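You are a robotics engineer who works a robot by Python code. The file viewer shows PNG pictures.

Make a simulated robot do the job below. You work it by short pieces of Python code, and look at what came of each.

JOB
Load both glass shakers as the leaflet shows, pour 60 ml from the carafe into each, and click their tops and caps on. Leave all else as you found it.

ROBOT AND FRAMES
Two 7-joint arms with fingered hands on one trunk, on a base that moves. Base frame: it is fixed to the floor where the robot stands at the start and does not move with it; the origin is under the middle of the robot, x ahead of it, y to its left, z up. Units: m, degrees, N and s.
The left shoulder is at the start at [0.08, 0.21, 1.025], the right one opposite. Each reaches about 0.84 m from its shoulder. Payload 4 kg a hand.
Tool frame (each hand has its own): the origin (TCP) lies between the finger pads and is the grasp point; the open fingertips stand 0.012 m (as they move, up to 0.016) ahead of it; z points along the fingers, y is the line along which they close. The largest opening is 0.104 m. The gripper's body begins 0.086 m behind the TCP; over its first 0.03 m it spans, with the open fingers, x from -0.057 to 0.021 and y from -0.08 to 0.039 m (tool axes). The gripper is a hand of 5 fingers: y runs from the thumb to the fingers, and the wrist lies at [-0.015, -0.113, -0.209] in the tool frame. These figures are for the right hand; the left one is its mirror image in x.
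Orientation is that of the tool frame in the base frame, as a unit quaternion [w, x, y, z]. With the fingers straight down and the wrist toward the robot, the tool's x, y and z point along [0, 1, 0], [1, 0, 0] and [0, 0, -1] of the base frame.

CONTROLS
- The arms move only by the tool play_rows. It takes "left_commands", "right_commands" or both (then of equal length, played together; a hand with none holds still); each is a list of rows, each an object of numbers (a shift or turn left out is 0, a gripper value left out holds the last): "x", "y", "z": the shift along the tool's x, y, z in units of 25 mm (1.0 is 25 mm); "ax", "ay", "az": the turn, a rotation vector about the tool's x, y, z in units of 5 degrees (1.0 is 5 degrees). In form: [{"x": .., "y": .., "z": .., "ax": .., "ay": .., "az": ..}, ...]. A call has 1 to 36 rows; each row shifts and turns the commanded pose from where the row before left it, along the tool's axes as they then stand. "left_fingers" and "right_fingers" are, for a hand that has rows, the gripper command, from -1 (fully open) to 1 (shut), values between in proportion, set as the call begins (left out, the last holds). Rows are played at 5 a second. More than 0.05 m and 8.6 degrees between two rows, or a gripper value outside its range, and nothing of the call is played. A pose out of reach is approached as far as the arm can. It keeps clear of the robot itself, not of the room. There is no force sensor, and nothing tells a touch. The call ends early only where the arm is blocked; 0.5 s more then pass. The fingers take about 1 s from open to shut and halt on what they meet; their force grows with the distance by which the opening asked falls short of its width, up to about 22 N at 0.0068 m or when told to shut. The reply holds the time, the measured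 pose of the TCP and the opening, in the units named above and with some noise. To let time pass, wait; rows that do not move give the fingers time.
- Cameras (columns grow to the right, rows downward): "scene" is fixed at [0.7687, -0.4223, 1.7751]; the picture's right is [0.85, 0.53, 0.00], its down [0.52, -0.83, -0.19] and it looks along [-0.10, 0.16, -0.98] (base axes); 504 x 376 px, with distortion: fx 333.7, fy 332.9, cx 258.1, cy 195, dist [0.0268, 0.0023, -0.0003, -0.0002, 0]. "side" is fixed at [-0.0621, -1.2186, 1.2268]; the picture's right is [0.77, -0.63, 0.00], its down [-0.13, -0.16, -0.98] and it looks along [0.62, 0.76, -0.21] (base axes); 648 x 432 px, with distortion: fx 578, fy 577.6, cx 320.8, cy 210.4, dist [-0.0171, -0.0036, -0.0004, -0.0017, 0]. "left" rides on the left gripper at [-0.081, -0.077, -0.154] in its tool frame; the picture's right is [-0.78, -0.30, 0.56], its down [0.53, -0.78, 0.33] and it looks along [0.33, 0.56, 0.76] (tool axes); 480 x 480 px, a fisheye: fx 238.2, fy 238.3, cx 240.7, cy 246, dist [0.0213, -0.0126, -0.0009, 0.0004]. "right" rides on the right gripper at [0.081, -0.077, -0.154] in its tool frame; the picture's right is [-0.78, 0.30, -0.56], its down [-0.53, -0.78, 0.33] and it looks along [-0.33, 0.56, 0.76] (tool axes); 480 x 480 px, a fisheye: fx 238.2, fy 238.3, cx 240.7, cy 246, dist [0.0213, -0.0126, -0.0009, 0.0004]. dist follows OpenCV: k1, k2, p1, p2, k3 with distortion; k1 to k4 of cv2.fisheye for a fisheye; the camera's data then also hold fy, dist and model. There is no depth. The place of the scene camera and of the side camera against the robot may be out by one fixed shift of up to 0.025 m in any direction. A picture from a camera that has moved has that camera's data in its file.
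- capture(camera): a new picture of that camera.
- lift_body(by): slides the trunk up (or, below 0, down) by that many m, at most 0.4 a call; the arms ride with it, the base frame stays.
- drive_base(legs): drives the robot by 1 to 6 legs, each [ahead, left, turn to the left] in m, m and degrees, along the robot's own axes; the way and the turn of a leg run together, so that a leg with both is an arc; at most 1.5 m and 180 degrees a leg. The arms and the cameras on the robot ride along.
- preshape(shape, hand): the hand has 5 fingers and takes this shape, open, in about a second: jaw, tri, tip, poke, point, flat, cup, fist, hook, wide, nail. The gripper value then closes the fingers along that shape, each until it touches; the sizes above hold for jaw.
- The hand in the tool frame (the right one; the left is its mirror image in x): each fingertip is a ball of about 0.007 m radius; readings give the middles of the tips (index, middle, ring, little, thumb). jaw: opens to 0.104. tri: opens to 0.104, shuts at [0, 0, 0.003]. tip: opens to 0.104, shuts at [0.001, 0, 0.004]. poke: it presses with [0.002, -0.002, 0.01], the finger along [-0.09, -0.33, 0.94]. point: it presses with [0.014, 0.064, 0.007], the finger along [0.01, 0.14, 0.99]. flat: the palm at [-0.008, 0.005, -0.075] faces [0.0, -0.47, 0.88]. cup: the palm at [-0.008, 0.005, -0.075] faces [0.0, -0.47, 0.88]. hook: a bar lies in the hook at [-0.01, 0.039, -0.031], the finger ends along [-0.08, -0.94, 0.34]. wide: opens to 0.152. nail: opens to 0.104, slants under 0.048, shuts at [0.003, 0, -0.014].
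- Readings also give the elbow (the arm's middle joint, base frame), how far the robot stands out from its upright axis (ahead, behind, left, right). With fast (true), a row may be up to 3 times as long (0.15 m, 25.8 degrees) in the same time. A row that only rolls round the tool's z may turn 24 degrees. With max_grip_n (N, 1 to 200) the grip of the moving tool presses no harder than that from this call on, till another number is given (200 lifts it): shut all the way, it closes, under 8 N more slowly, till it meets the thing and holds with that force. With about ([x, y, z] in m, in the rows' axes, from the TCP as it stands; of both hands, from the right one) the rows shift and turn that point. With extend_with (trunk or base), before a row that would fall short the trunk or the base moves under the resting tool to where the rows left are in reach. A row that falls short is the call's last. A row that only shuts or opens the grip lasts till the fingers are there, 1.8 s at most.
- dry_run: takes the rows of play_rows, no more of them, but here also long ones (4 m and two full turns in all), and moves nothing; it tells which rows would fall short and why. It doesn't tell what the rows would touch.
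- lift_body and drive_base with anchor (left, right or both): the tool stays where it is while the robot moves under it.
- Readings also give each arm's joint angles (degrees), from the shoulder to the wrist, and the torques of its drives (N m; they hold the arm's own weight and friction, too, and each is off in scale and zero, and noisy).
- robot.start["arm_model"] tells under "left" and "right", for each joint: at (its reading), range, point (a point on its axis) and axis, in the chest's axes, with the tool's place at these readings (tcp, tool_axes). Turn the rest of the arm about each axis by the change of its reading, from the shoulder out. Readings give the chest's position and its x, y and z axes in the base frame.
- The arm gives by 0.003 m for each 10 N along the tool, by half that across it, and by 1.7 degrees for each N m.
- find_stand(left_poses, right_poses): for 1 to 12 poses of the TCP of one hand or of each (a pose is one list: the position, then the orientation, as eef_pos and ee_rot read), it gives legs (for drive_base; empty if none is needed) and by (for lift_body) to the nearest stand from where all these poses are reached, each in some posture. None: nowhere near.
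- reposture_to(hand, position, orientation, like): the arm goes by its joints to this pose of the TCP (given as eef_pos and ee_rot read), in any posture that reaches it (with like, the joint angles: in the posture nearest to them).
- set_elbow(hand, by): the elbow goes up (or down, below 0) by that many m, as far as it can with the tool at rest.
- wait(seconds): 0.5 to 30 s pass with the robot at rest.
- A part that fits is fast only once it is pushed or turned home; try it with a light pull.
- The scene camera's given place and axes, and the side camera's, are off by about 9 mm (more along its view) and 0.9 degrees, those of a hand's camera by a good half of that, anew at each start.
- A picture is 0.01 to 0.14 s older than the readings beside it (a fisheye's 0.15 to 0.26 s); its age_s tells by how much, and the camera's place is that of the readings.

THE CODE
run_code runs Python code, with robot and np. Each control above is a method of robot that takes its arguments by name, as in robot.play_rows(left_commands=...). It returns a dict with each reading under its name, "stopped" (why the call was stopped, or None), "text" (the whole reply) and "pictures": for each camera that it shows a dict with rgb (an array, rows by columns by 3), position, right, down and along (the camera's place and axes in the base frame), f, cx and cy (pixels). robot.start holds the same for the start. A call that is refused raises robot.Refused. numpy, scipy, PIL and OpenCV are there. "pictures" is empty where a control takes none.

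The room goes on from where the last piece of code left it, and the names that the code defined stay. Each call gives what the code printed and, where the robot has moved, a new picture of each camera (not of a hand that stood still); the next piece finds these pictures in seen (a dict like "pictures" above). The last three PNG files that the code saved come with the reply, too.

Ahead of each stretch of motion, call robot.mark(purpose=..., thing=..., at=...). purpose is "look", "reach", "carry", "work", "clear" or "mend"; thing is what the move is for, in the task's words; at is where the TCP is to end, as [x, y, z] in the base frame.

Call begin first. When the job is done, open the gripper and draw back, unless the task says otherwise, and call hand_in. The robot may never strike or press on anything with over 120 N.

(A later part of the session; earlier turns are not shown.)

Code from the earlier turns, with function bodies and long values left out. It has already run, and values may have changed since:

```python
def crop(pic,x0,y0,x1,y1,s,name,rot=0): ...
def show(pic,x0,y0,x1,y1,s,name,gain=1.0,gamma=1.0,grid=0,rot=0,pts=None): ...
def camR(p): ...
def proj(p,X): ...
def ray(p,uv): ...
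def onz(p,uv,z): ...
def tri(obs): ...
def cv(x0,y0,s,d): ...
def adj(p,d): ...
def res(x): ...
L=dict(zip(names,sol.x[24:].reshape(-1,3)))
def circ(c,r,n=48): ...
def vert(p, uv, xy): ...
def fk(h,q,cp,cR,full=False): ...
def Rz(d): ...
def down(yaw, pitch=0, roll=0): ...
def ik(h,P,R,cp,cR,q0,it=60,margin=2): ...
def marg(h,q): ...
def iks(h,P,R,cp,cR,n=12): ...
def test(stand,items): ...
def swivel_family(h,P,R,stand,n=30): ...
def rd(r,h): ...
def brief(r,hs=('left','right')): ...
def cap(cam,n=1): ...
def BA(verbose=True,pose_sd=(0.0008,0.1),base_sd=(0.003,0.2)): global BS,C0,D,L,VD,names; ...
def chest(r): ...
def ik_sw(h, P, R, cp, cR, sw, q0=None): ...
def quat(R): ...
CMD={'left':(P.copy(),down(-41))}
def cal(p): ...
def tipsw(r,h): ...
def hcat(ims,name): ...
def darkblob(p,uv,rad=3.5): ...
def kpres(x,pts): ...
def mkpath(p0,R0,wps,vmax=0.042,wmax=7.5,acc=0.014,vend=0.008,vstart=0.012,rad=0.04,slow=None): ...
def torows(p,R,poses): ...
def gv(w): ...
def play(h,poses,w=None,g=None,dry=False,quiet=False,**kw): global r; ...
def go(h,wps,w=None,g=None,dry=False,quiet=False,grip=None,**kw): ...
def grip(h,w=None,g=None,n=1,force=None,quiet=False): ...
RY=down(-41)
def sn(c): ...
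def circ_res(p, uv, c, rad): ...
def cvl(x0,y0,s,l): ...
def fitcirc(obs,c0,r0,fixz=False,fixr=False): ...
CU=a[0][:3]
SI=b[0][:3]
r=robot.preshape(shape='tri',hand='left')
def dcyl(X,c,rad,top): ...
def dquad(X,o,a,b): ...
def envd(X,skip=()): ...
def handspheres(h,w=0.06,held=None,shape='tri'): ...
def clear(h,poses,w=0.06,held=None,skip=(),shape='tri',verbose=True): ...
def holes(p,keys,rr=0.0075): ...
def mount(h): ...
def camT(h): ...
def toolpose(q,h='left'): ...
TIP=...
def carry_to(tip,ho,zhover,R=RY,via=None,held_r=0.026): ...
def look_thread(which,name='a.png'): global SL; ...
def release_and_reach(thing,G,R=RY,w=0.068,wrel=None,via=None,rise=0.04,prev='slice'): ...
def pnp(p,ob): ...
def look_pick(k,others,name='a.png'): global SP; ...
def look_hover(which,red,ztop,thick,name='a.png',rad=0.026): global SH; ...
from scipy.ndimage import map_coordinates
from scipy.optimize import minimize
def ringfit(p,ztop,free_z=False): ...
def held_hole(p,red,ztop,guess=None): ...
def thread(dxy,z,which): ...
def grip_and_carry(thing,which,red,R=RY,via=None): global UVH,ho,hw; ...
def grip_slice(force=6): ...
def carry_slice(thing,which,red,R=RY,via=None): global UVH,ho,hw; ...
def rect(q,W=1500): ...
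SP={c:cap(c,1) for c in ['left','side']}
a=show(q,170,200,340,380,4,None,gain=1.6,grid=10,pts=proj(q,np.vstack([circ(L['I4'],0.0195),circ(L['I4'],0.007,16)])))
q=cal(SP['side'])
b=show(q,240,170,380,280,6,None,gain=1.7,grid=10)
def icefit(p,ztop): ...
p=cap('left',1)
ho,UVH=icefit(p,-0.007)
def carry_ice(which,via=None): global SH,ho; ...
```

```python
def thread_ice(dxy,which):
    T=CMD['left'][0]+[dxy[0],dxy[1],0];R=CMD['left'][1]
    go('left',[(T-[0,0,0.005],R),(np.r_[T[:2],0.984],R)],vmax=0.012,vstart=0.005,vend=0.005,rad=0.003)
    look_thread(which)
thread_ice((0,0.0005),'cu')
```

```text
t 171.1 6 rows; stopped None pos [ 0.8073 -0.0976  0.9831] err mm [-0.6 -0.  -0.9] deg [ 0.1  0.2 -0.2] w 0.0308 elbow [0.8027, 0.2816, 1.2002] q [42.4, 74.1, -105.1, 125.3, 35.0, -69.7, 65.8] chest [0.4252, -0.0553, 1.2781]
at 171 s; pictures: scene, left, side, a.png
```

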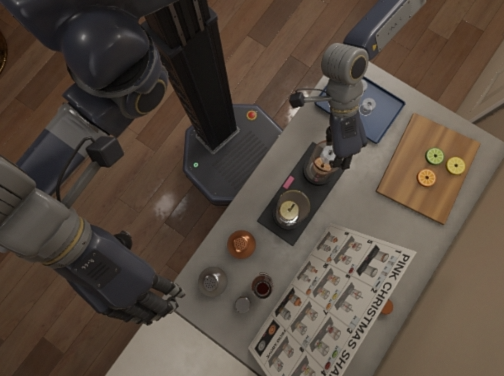

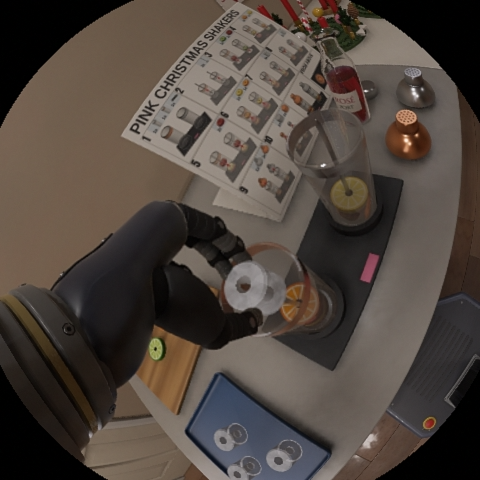

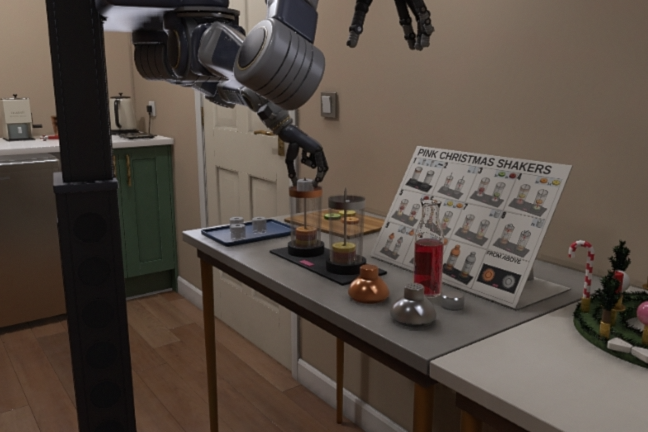

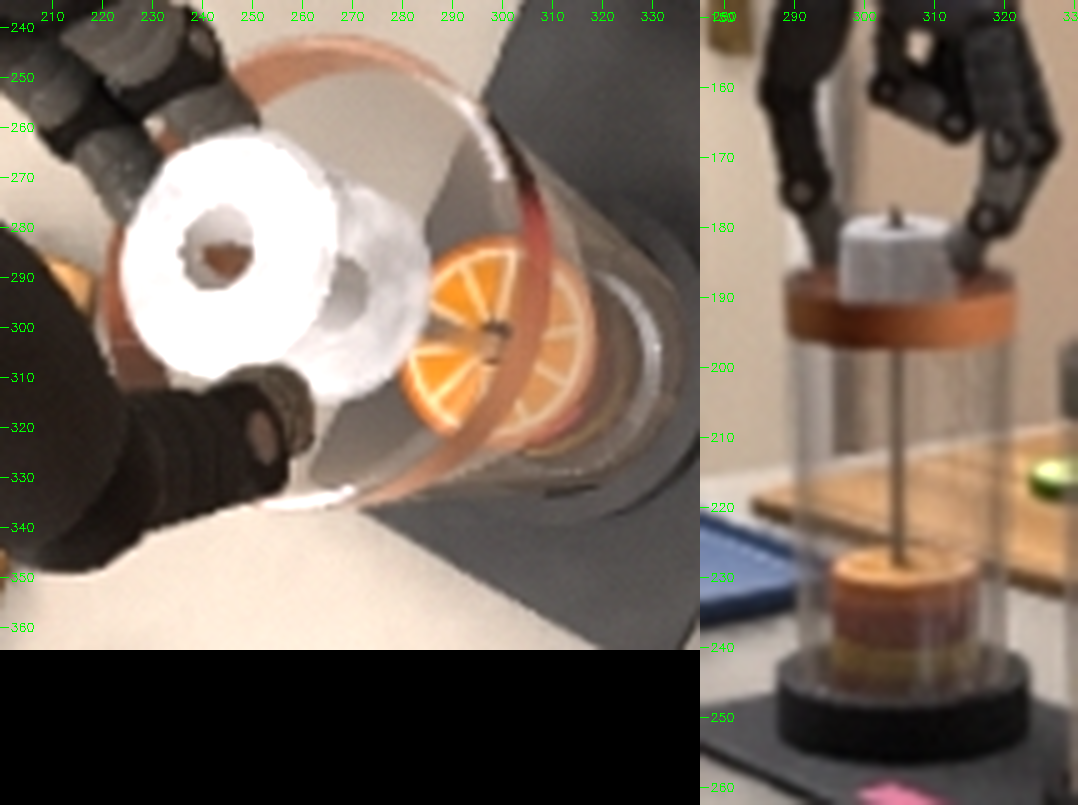

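```python
def look_ice(k):
    global SP
    SP={c:cap(c,1) for c in ['left','side']}
    o,uv=icefit(SP['left'],CMD['left'][0][2]-0.845);print('ice in tool',o)
    q=cal(SP['left']);a=show(q,170,200,340,380,4,None,gain=1.6,grid=10,pts=proj(q,np.vstack([circ(L[k],0.0195),circ(L[k],0.007,16)])))
    q=cal(SP['side']);b=show(q,210,170,380,280,5,None,gain=1.7,grid=10);hcat([a,b],'a.png');return o
R_=down(-72)
release_and_reach('ice tube',np.r_[L['I3'][:2],0.838]-R_@[0.0015,0,0],R=R_,w=0.056,wrel=0.05,prev='ice tube')
o=look_ice('I3')
```

```text
clearance [('cu', (0.011, 0, 0)), ('curod', (0.022, 0, 8)), ('si', (0.091, 0, 0)), ('sirod', (0.122, 0, 1))]
13 rows: every row is in reach
t 175.7 13 rows; stopped None pos [0.8269 0.1468 0.839 ] err mm [-1.  -0.6  1. ] deg [-0.   0.1 -0.1] w 0.0558 elbow [0.5988, 0.4191, 1.2014] q [92.7, 72.5, -127.3, 97.5, 105.5, -34.8, -69.1] chest [0.4262, -0.055, 1.2802]
ice hole r 0.0070 score 31
ice in tool [ 0.0012  0.     -0.007 ]
at 176 s; pictures: scene, left, side, a.png
```

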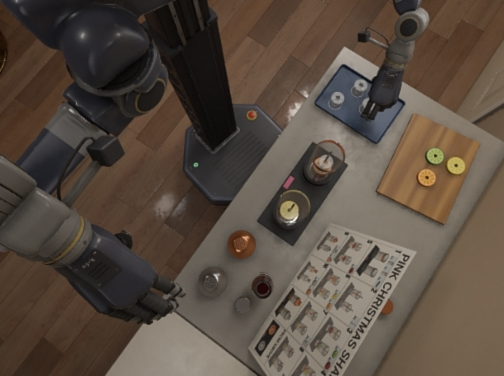

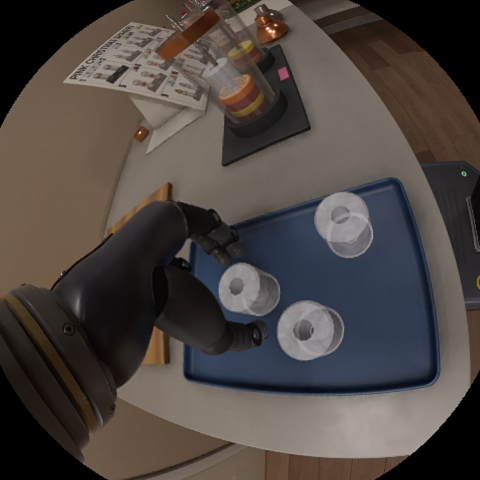

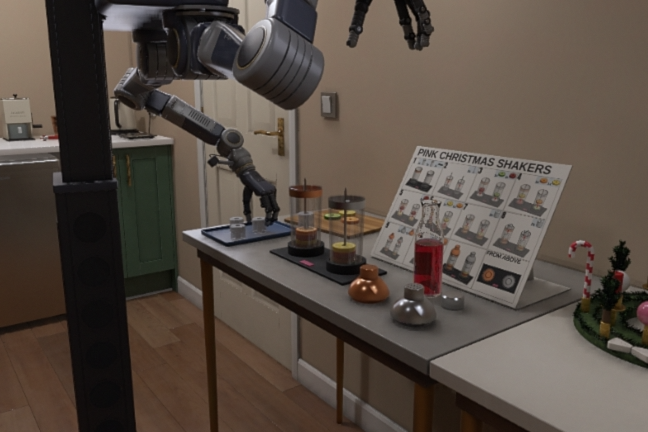

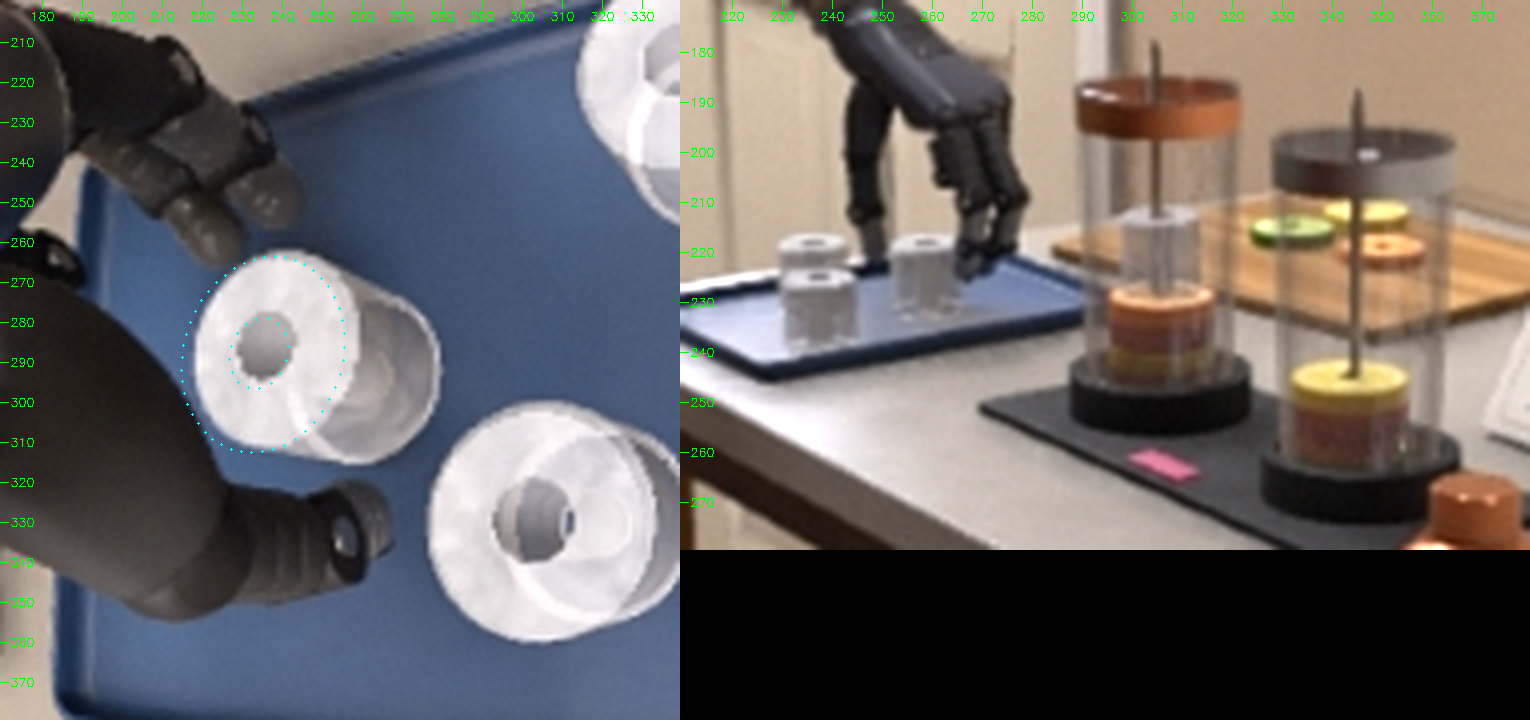

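```python
grip('left',g=1,force=7);assert 0.027<r['left_grip_width']<0.037
carry_ice('si',via=[(np.array([0.845,-0.03,1.058]),down(-55))])
```

```text
t 177.2 1 rows; stopped None pos [0.827  0.1473 0.8388] err mm [-0.9 -0.1  0.8] deg [-0.   0.1 -0.1] w 0.0333 elbow [0.5963, 0.4163, 1.2015] q [92.8, 72.4, -127.3, 97.5, 105.5, -34.8, -69.2] chest [0.426, -0.055, 1.2802]
ice hole r 0.0071 score 29
clearance [('sirod', (0.01, 15, 26)), ('curod', (0.026, 10, 32)), ('si', (0.036, 15, 26)), ('cu', (0.049, 11, 31))]
16 rows: every row is in reach
t 181.3 16 rows; stopped None pos [ 0.7972 -0.2555  1.0407] err mm [-2.5 -0.1  0.7] deg [ 0.   0.3 -0.3] w 0.0002 elbow [0.8533, 0.1, 1.2971] q [5.0, 93.2, -98.5, 103.1, 54.3, -71.3, 80.2] chest [0.4271, -0.0564, 1.2788]
ice hole r 0.0036 score 12
tool [-0.0069 -0.0017 -0.007 ] [-0.0013 -0.0042 -0.007 ] hole-tip mm [ 1.7  5.8 53.6]
at 181 s; pictures: scene, left, side, a.png
```

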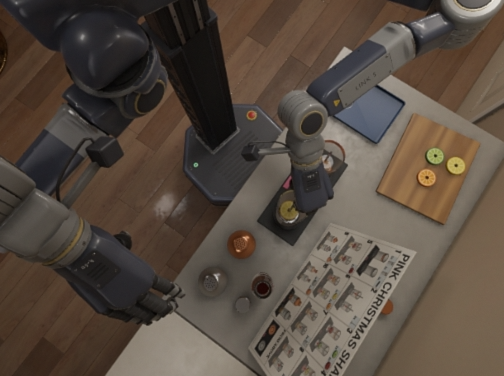

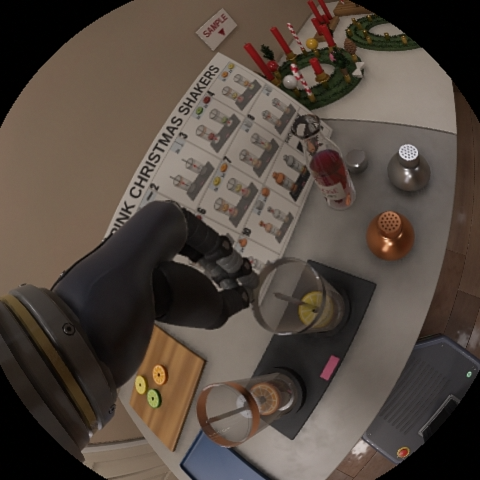

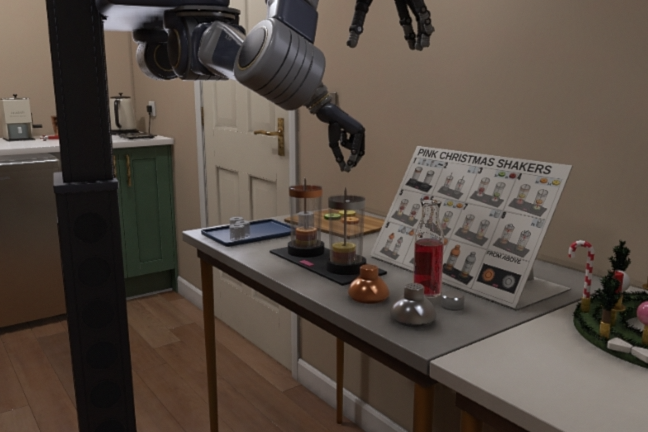

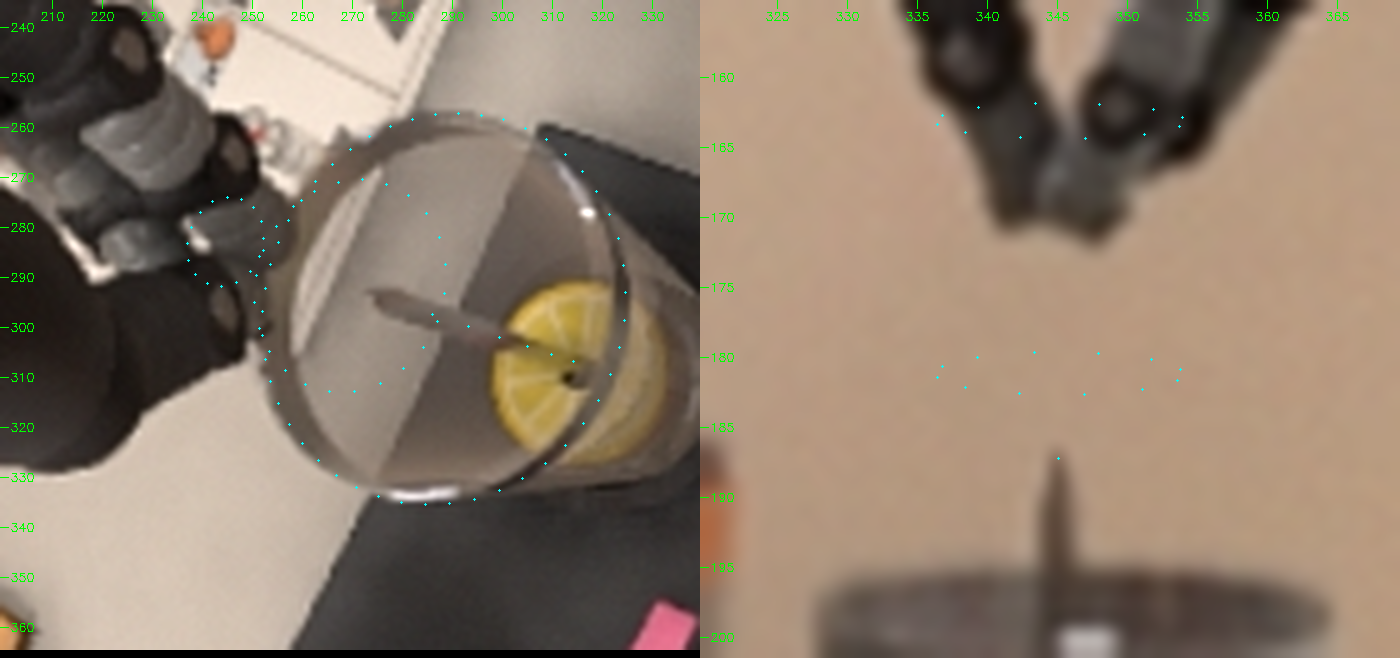

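```python
S10={c:cap(c,4) for c in ['side','scene','right']}
a=show(S10['side'],195,200,305,255,12,'a.png',gain=1.7,grid=10)
a=show(S10['scene'],300,50,420,160,7,None,gain=1.6,grid=10);b=show(SH['left'],160,410,300,480,5,None,gain=1.7,grid=10);hcat([a,b],'b.png')
```

```text
at 181 s; pictures: a.png, b.png
```

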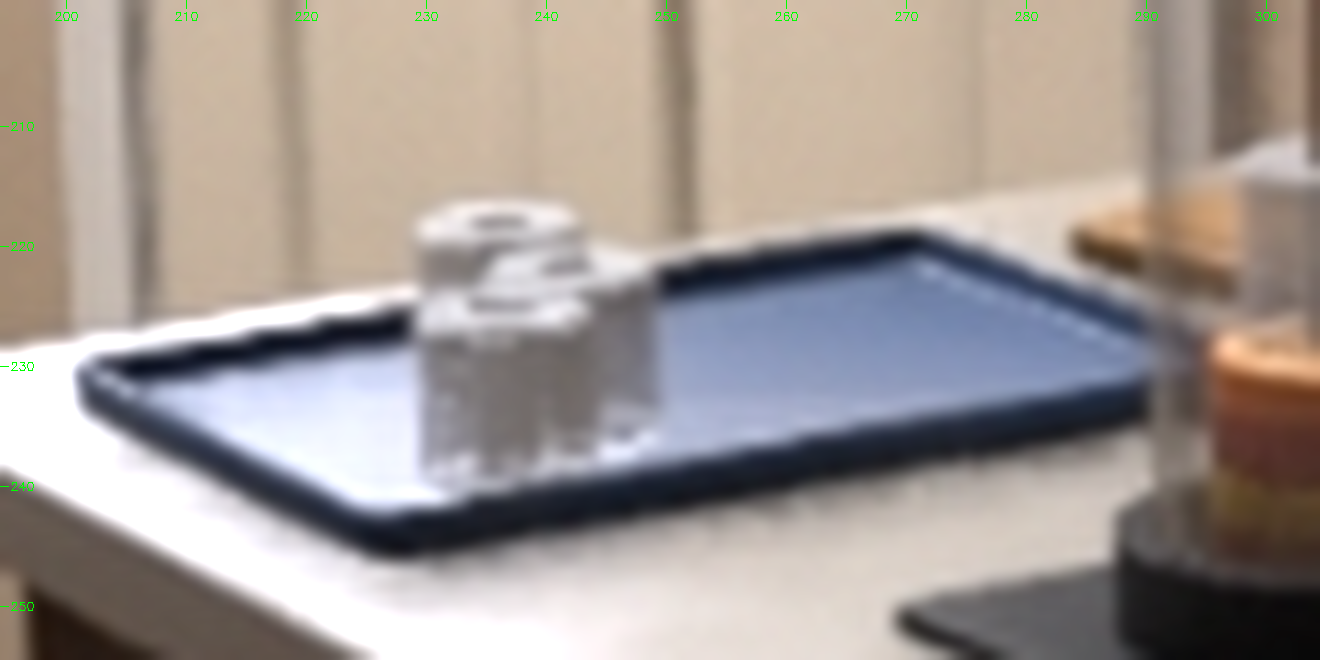

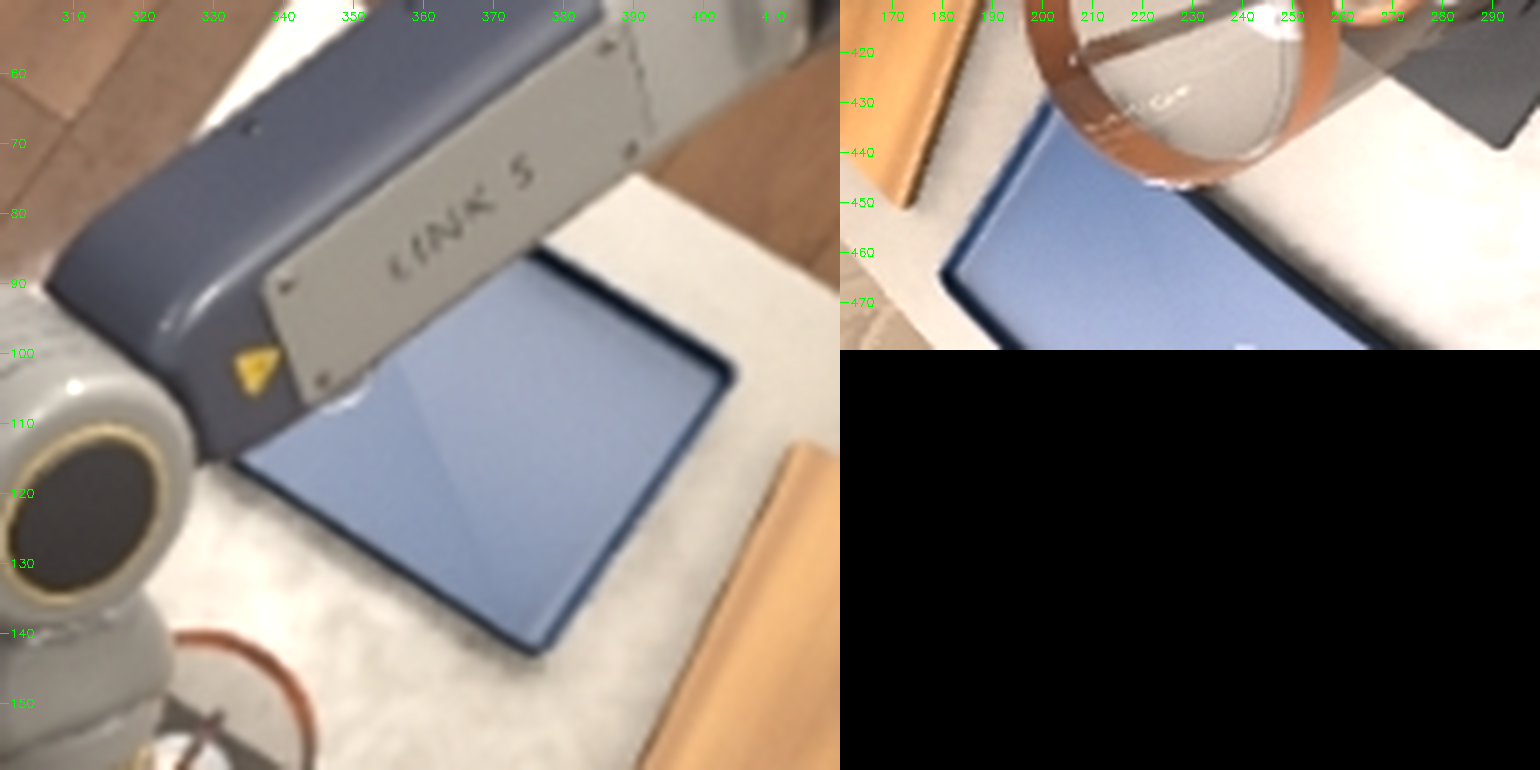

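```python
q=cal(S10['side']);print(onz(q,[(242,221.7),(236.2,224.8),(236,218)],0.845),proj(q,[L['I1'],L['I2']]))
I3n=np.array([0.771,0.135,0.845])
pts=np.vstack([circ(I3n,0.0195),circ(I3n-[0,0,0.04],0.0195)])
a=show(S10['scene'],325,85,375,125,12,None,gain=1.6,grid=10,pts=proj(cal(S10['scene']),pts));b=show(S10['side'],222,210,262,245,14,None,gain=1.5,grid=10,pts=proj(q,pts));hcat([a,b],'a.png')
```

```text
[[0.7686 0.1395 0.845 ]
 [0.7381 0.1195 0.845 ]
 [0.7787 0.1881 0.845 ]] [[237.369  224.8741]
 [236.1108 217.9428]]
at 181 s; pictures: a.png
```

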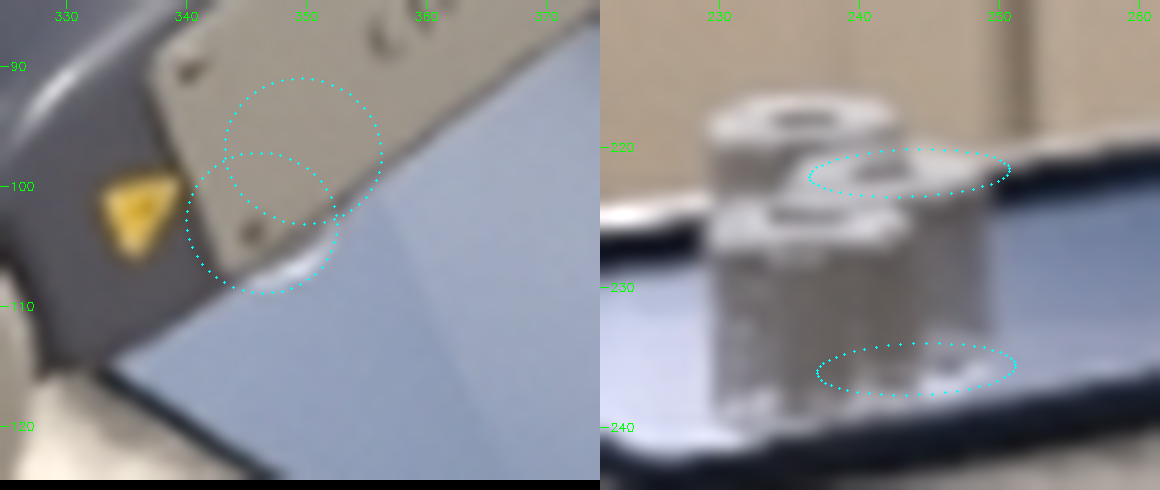

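```python
robot.mark(purpose='mend',thing='ice tube',at=[0.769,0.138,0.838])
R_=down(-38)
poses=mkpath(*CMD['left'],[(np.array([0.80,-0.02,1.042]),RY),(np.array([0.775,0.125,0.95]),R_),(np.array([0.769,0.138,0.878]),R_)],vend=0.006,rad=0.05)
if clear('left',poses,0.056,skip=['table'])>0.01 and play('left',poses,dry=True): play('left',poses,w=0.055)
SP={c:cap(c,2) for c in ['left','side']}
def icefit_w(p,X0,z=0.8452,span=0.008):
    q=cal(p);B=p['f32'].mean(2);a=np.radians(np.arange(0,360,6));cs=np.stack([np.cos(a),np.sin(a),0*a],1)
    def sc(x):
        o=np.array([x[0],x[1],z]);s=lambda rr:map_coordinates(B,proj(q,o+cs*rr)[:,::-1].T,order=1)
        return -np.clip(s(0.0077)-s(0.0061),-10,35).mean()
    best=min(((sc([x,y]),x,y) for x in X0[0]+np.arange(-span,span,0.0007) for y in X0[1]+np.arange(-span,span,0.0007)))
    s=minimize(sc,best[1:],method='Nelder-Mead',options=dict(xatol=1e-5,initial_simplex=np.array(best[1:])+0.0004*np.vstack([np.zeros(2),np.eye(2)])))
    return np.r_[s.x,z],-s.fun
E={k:icefit_w(SP['left'],v) for k,v in dict(I3=(0.769,0.138),I1=(0.737,0.117),I2=(0.7786,0.1875)).items()};print(E)
q=cal(SP['left']);show(q,190,220,380,400,5,'a.png',gain=1.6,grid=10,pts=proj(q,np.vstack([circ(v[0],rr,24) for v in E.values() for rr in (0.007,0.0195)])))
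```

```text
clearance [('curod', (0.036, 5, 0)), ('sirod', (0.04, 0, 0)), ('cu', (0.054, 7, 0)), ('si', (0.059, 0, 0))]
15 rows: every row is in reach
t 185.3 15 rows; stopped None pos [0.7684 0.1381 0.8782] err mm [-0.6  0.1  0.2] deg [ 0.1  0.2 -0. ] w 0.0546 elbow [0.556, 0.4294, 1.2585] q [102.4, 82.8, -143.9, 123.1, 17.8, -19.3, 40.6] chest [0.425, -0.054, 1.2792]
{'I3': (array([0.7669, 0.1374, 0.8452]), np.float64(31.19044367553448)), 'I1': (array([0.7341, 0.1123, 0.8452]), np.float64(31.3947816884522)), 'I2': (array([0.7829, 0.1793, 0.8452]), np.float64(10.131808490080237))}
at 185 s; pictures: scene, left, side, a.png
```

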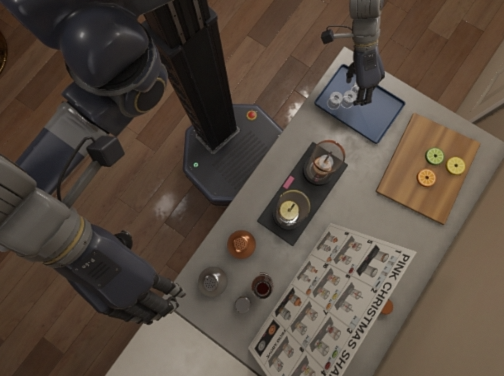

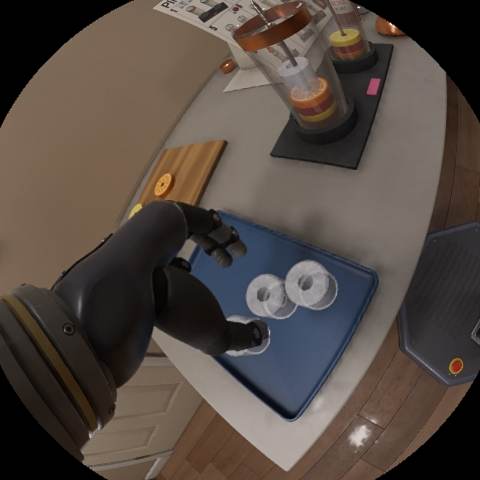

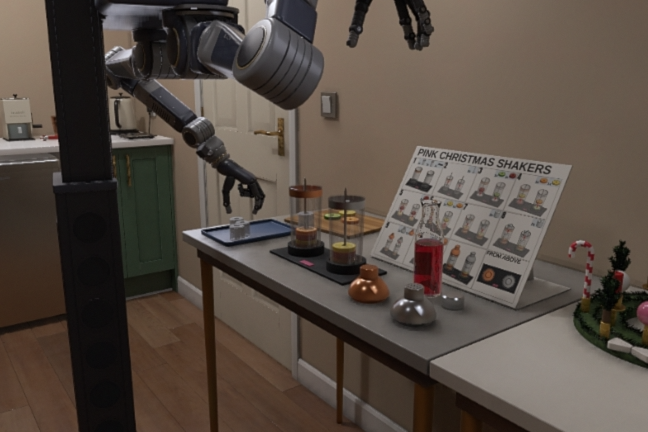

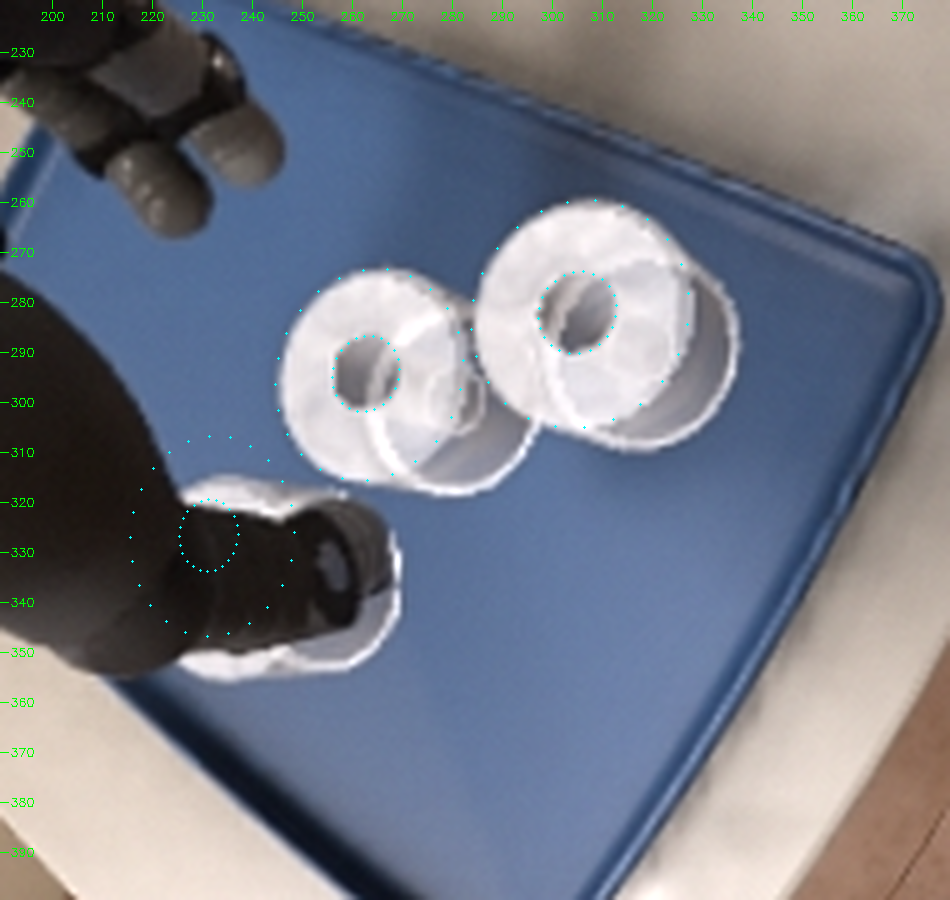

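```python
L['I3']=E['I3'][0];L['I1']=E['I1'][0]
G=np.r_[L['I3'][:2],0.838]
wps=[(G+[0,0,0.02],R_),(G,R_)]
if go('left',wps,dry=True,vmax=0.015,vend=0.004): go('left',wps,vmax=0.015,vend=0.004)
o=look_ice('I3')
```

```text
4 rows: every row is in reach
t 186.6 4 rows; stopped None pos [0.7649 0.1377 0.8377] err mm [-2.   0.3 -0.3] deg [ 0.1  0.2 -0. ] w 0.0546 elbow [0.54, 0.4219, 1.2176] q [104.8, 74.7, -146.6, 116.6, 15.8, -18.5, 35.6] chest [0.4243, -0.0548, 1.2799]
ice hole r 0.0068 score 34
ice in tool [ 0.0028  0.0005 -0.007 ]
at 187 s; pictures: scene, left, side, a.png
```

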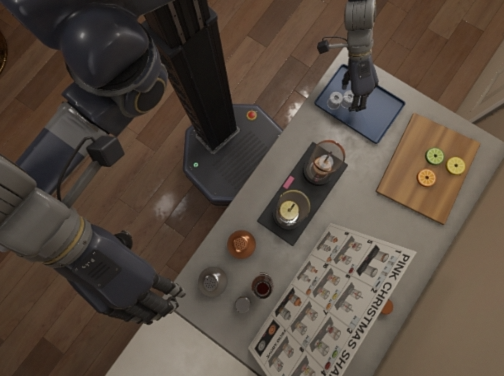

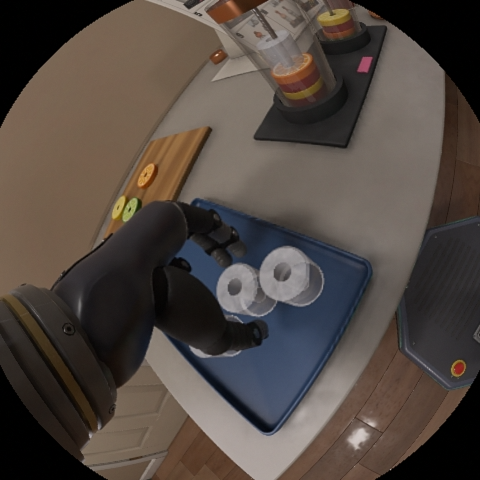

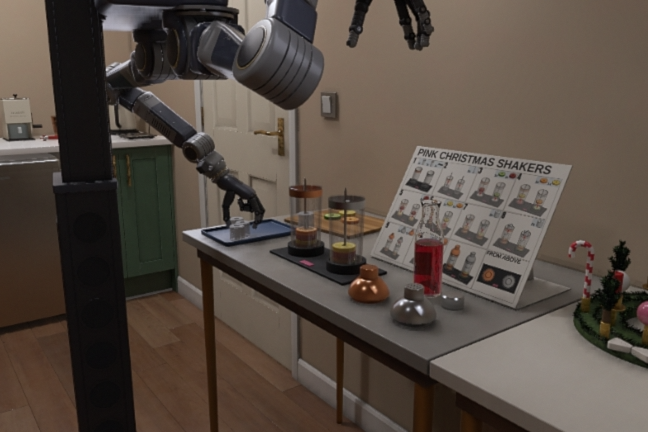

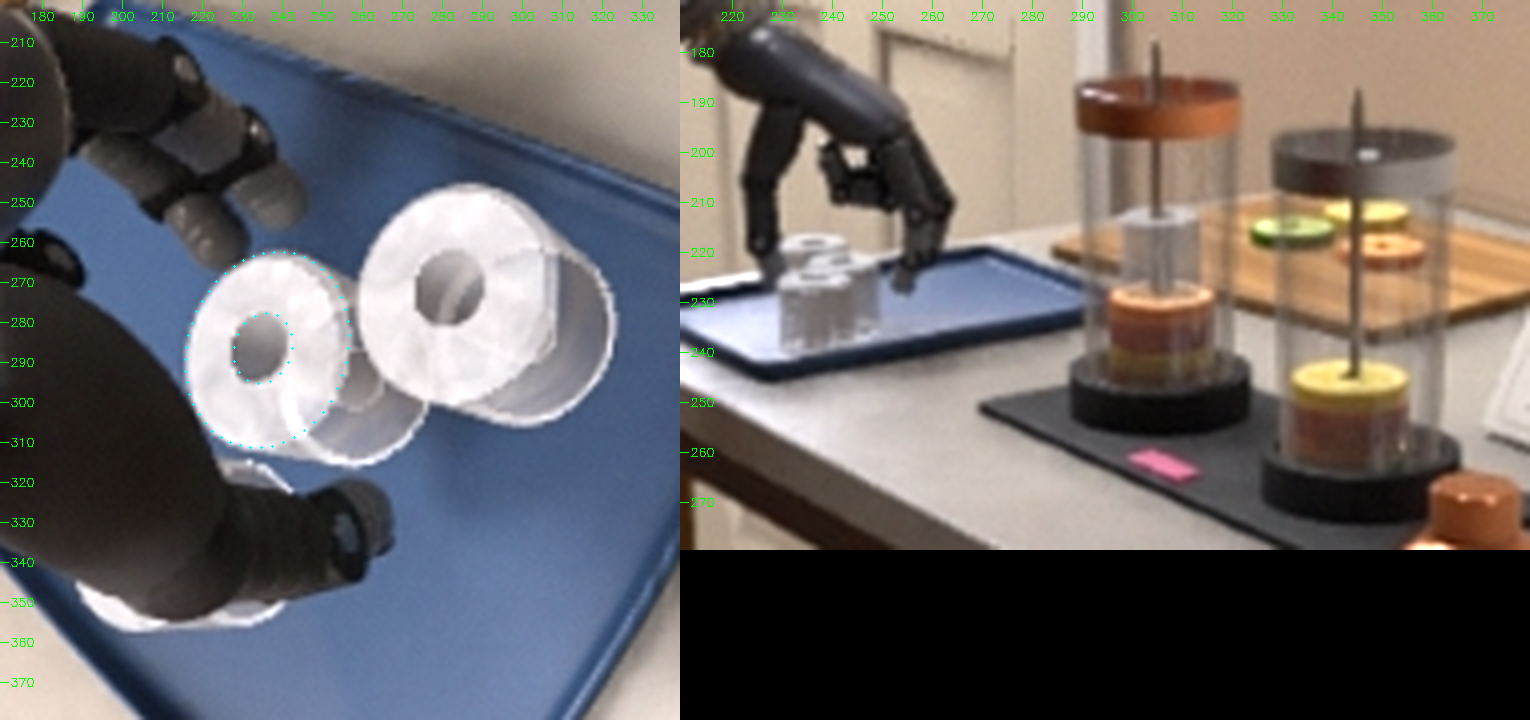

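```python
play('left',[(CMD['left'][0]+R_@[0.0022,0,0],R_)],quiet=True)
grip('left',w=0.033,force=7,n=2);print(r['left_fingertips'])
p=cap('left',1);ho,UVH=icefit(p,-0.007);print(ho,UVH)
show(p,190,225,310,345,5,'a.png',gain=1.6,grid=10,pts=proj(camT('left'),np.vstack([circ(ho,0.007,16),circ(ho,0.0195),circ(ho+[0,0,0.04],0.0195)])))
```

```text
t 188.9 2 rows; stopped None pos [0.7671 0.1396 0.8388] err mm [-1.2  0.5  0.8] deg [ 0.1  0.2 -0. ] w 0.0332 elbow [0.5433, 0.4196, 1.2184] q [104.5, 75.1, -146.5, 116.2, 16.2, -18.0, 35.7] chest [0.4246, -0.0548, 1.2799]
[[-0.0089, 0.0236, 0.0039], [0.009, 0.0214, 0.0023], [0.0249, -0.007, -0.0612], [0.0364, -0.0074, -0.067], [-0.0003, -0.0244, 0.0032]]
ice hole r 0.0071 score 33
[-0.0034  0.0001 -0.007 ] [240.4247 282.9345]
at 189 s; pictures: scene, left, side, a.png
```

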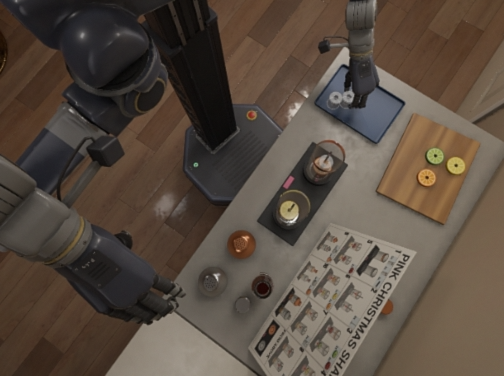

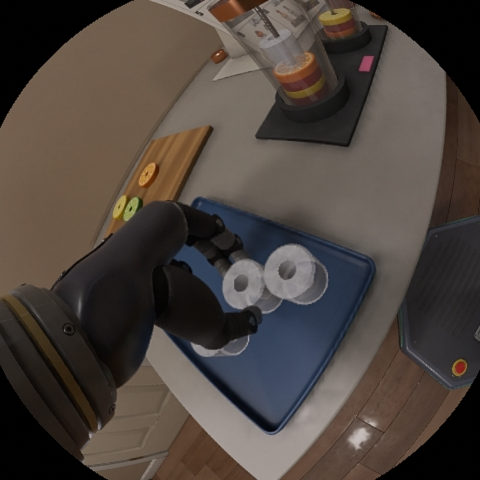

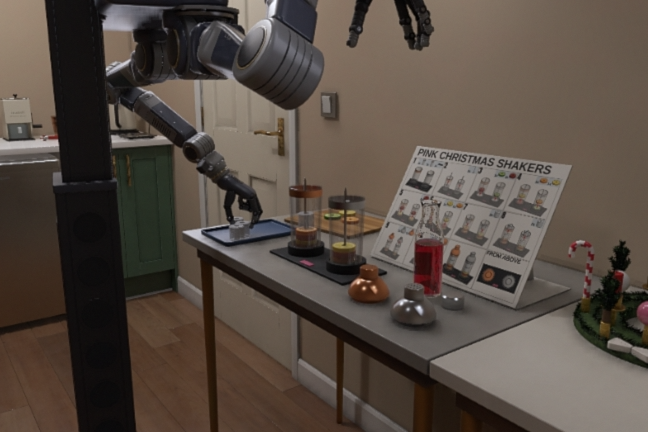

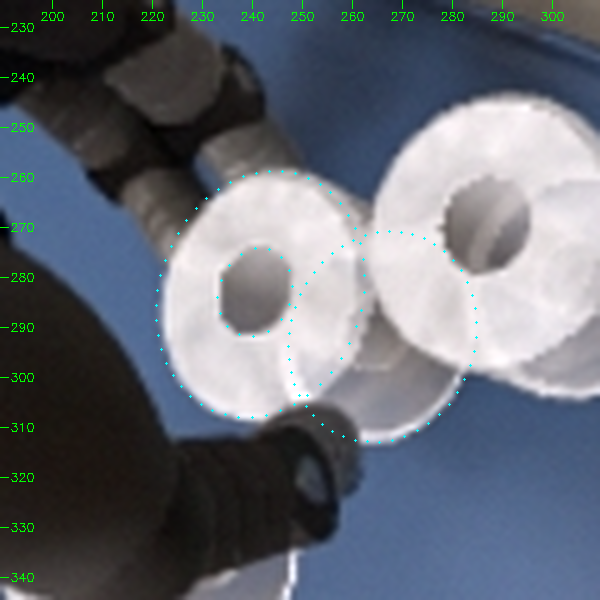

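```python
robot.mark(purpose='carry',thing='ice tube',at=[0.794,-0.26,0.986])
go('left',[(CMD['left'][0]+[0,0,0.012],R_)],vmax=0.006,vstart=0.004,vend=0.004);print(r['left_fingertips'])
p=cap('left',1);ho,UVH=icefit(p,-0.007);print(ho,UVH)
a=show(p,190,225,310,345,5,None,gain=1.6,grid=10,pts=proj(camT('left'),np.vstack([circ(ho,0.007,16),circ(ho,0.0195),circ(ho+[0,0,0.04],0.0195)])))
b=show(cap('side'),215,200,275,250,12,None,gain=1.5,grid=10);hcat([a,b],'a.png')
```

```text
t 190.0 3 rows; stopped None pos [0.7668 0.138  0.8507] err mm [-1.5 -1.1  0.7] deg [ 0.1  0.2 -0. ] w 0.0339 elbow [0.5441, 0.4259, 1.2316] q [104.2, 77.3, -145.6, 118.5, 17.4, -18.5, 36.2] chest [0.4244, -0.0549, 1.28]
[[-0.0089, 0.0236, 0.0039], [0.0089, 0.022, 0.0031], [0.0242, -0.0069, -0.0585], [0.0362, -0.0078, -0.0649], [-0.0001, -0.0235, 0.0018]]
ice hole r 0.0066 score 34
[-0.0092 -0.0069 -0.007 ] [249.1541 287.1518]
at 190 s; pictures: scene, left, side, a.png
```

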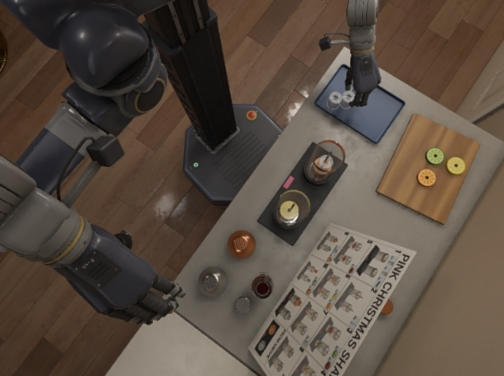

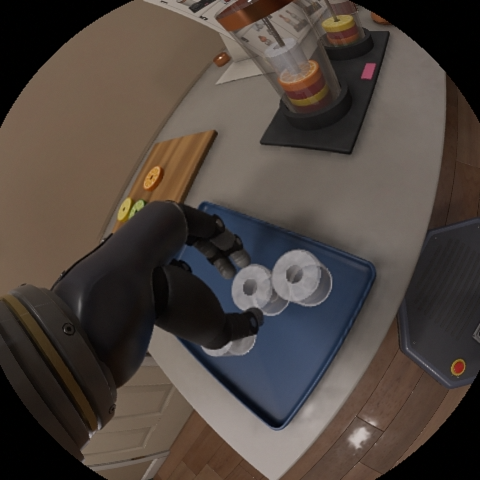

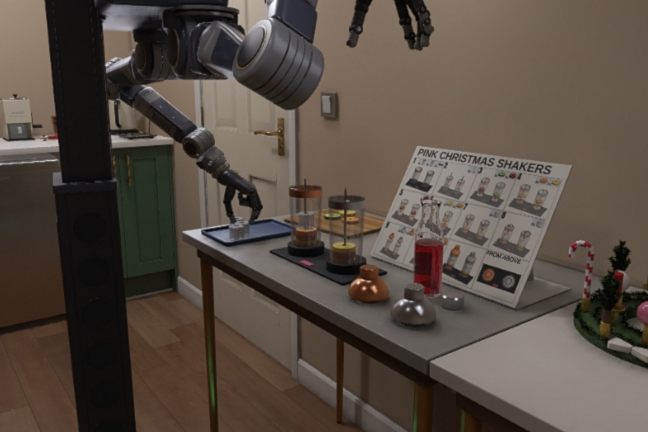

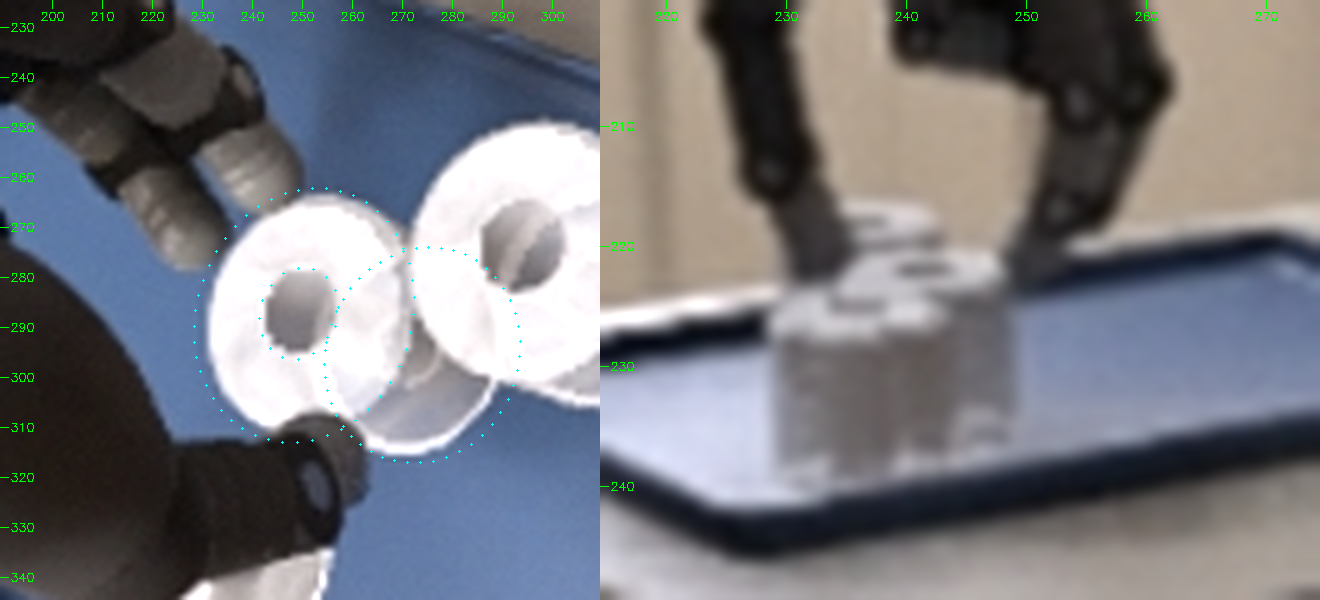

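```python
robot.mark(purpose='mend',thing='ice tube',at=[0.768,0.139,0.837])
grip('left',w=0.046,quiet=True)
go('left',[(CMD['left'][0]-[0,0,0.014],R_)],vmax=0.008,vstart=0.005,vend=0.004)
p=cap('left',1);print(icefit(p,-0.009))
grip('left',w=0.0295,force=7,n=2);print(r['left_fingertips'])
p=cap('left',1);ho,UVH=icefit(p,-0.009);print(ho,UVH)
show(p,190,225,310,345,5,'a.png',gain=1.6,grid=10,pts=proj(camT('left'),np.vstack([circ(ho,0.007,16),circ(ho,0.0195),circ(ho+[0,0,0.04],0.0195)])))
```

```text
t 192.3 2 rows; stopped None pos [0.7671 0.1395 0.8366] err mm [-1.2  0.4  0.6] deg [ 0.1  0.2 -0. ] w 0.0455 elbow [0.5436, 0.4226, 1.2169] q [104.6, 74.7, -146.6, 115.9, 16.1, -17.9, 35.5] chest [0.4245, -0.0548, 1.2799]
ice hole r 0.0070 score 34
(array([-0.0051, -0.0012, -0.009 ]), array([241.1963, 282.8582]))
t 193.8 2 rows; stopped None pos [0.7673 0.1393 0.837 ] err mm [-1.   0.2  1. ] deg [ 0.1  0.2 -0. ] w 0.0325 elbow [0.5436, 0.4226, 1.2169] q [104.6, 74.7, -146.6, 116.0, 16.1, -17.9, 35.5] chest [0.4245, -0.0548, 1.2799]
[[-0.0087, 0.0237, 0.0042], [0.009, 0.0216, 0.0026], [0.0241, -0.0073, -0.0614], [0.0358, -0.0077, -0.0672], [-0.0003, -0.0242, 0.0033]]
ice hole r 0.0069 score 33
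[-0.0038 -0.0004 -0.009 ] [239.558  282.6881]
at 194 s; pictures: scene, left, side, a.png
```

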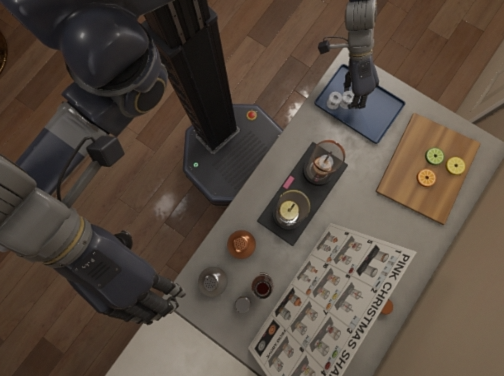

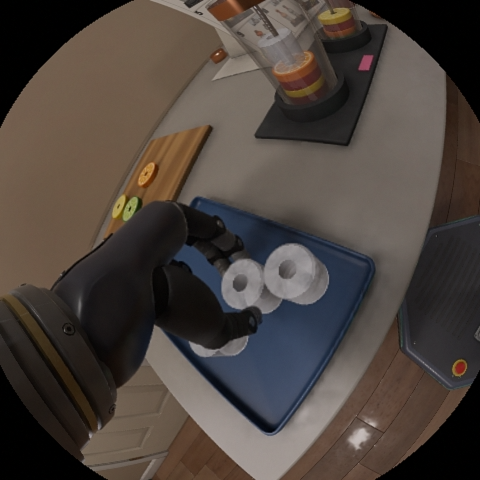

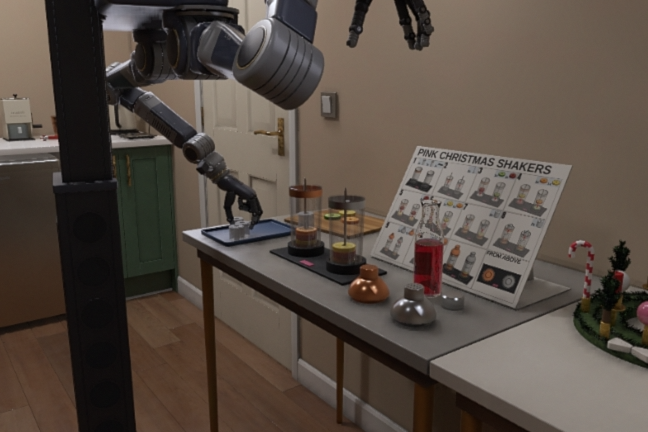

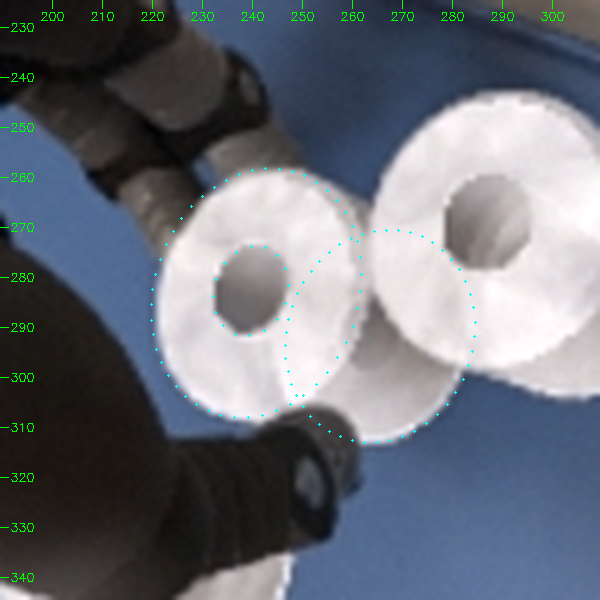

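```python
robot.mark(purpose='carry',thing='ice tube',at=[0.794,-0.26,0.986])
def test_lift(zt,dz=0.014):
    global ho
    R=CMD['left'][1];h0=ho.copy()
    go('left',[(CMD['left'][0]+[0,0,dz],R)],vmax=0.008,vstart=0.004,vend=0.005);print(r['left_fingertips'])
    p=cap('left',1);ho,UVH=icefit(p,zt);print(ho,UVH)
    a=show(p,190,225,310,345,5,None,gain=1.6,grid=10,pts=proj(camT('left'),np.vstack([circ(ho,0.007,16),circ(ho,0.0195),circ(ho+[0,0,0.04],0.0195)])))
    a.save('b.png');return np.linalg.norm(ho-h0)<0.002
print(test_lift(-0.009))
```

```text
t 194.7 2 rows; stopped None pos [0.767  0.1384 0.8504] err mm [-1.3 -0.7  0.4] deg [ 0.1  0.2 -0. ] w 0.0323 elbow [0.5466, 0.4275, 1.2266] q [104.2, 77.2, -145.6, 118.5, 17.4, -18.7, 36.1] chest [0.4245, -0.0549, 1.2799]
[[-0.0087, 0.0237, 0.0042], [0.009, 0.0216, 0.0026], [0.0251, -0.0048, -0.0658], [0.0371, -0.0061, -0.07], [-0.0003, -0.0242, 0.0033]]
ice hole r 0.0070 score 33
[-0.0042 -0.0005 -0.009 ] [239.9993 282.6448]
True
at 195 s; pictures: scene, left, side, b.png
```

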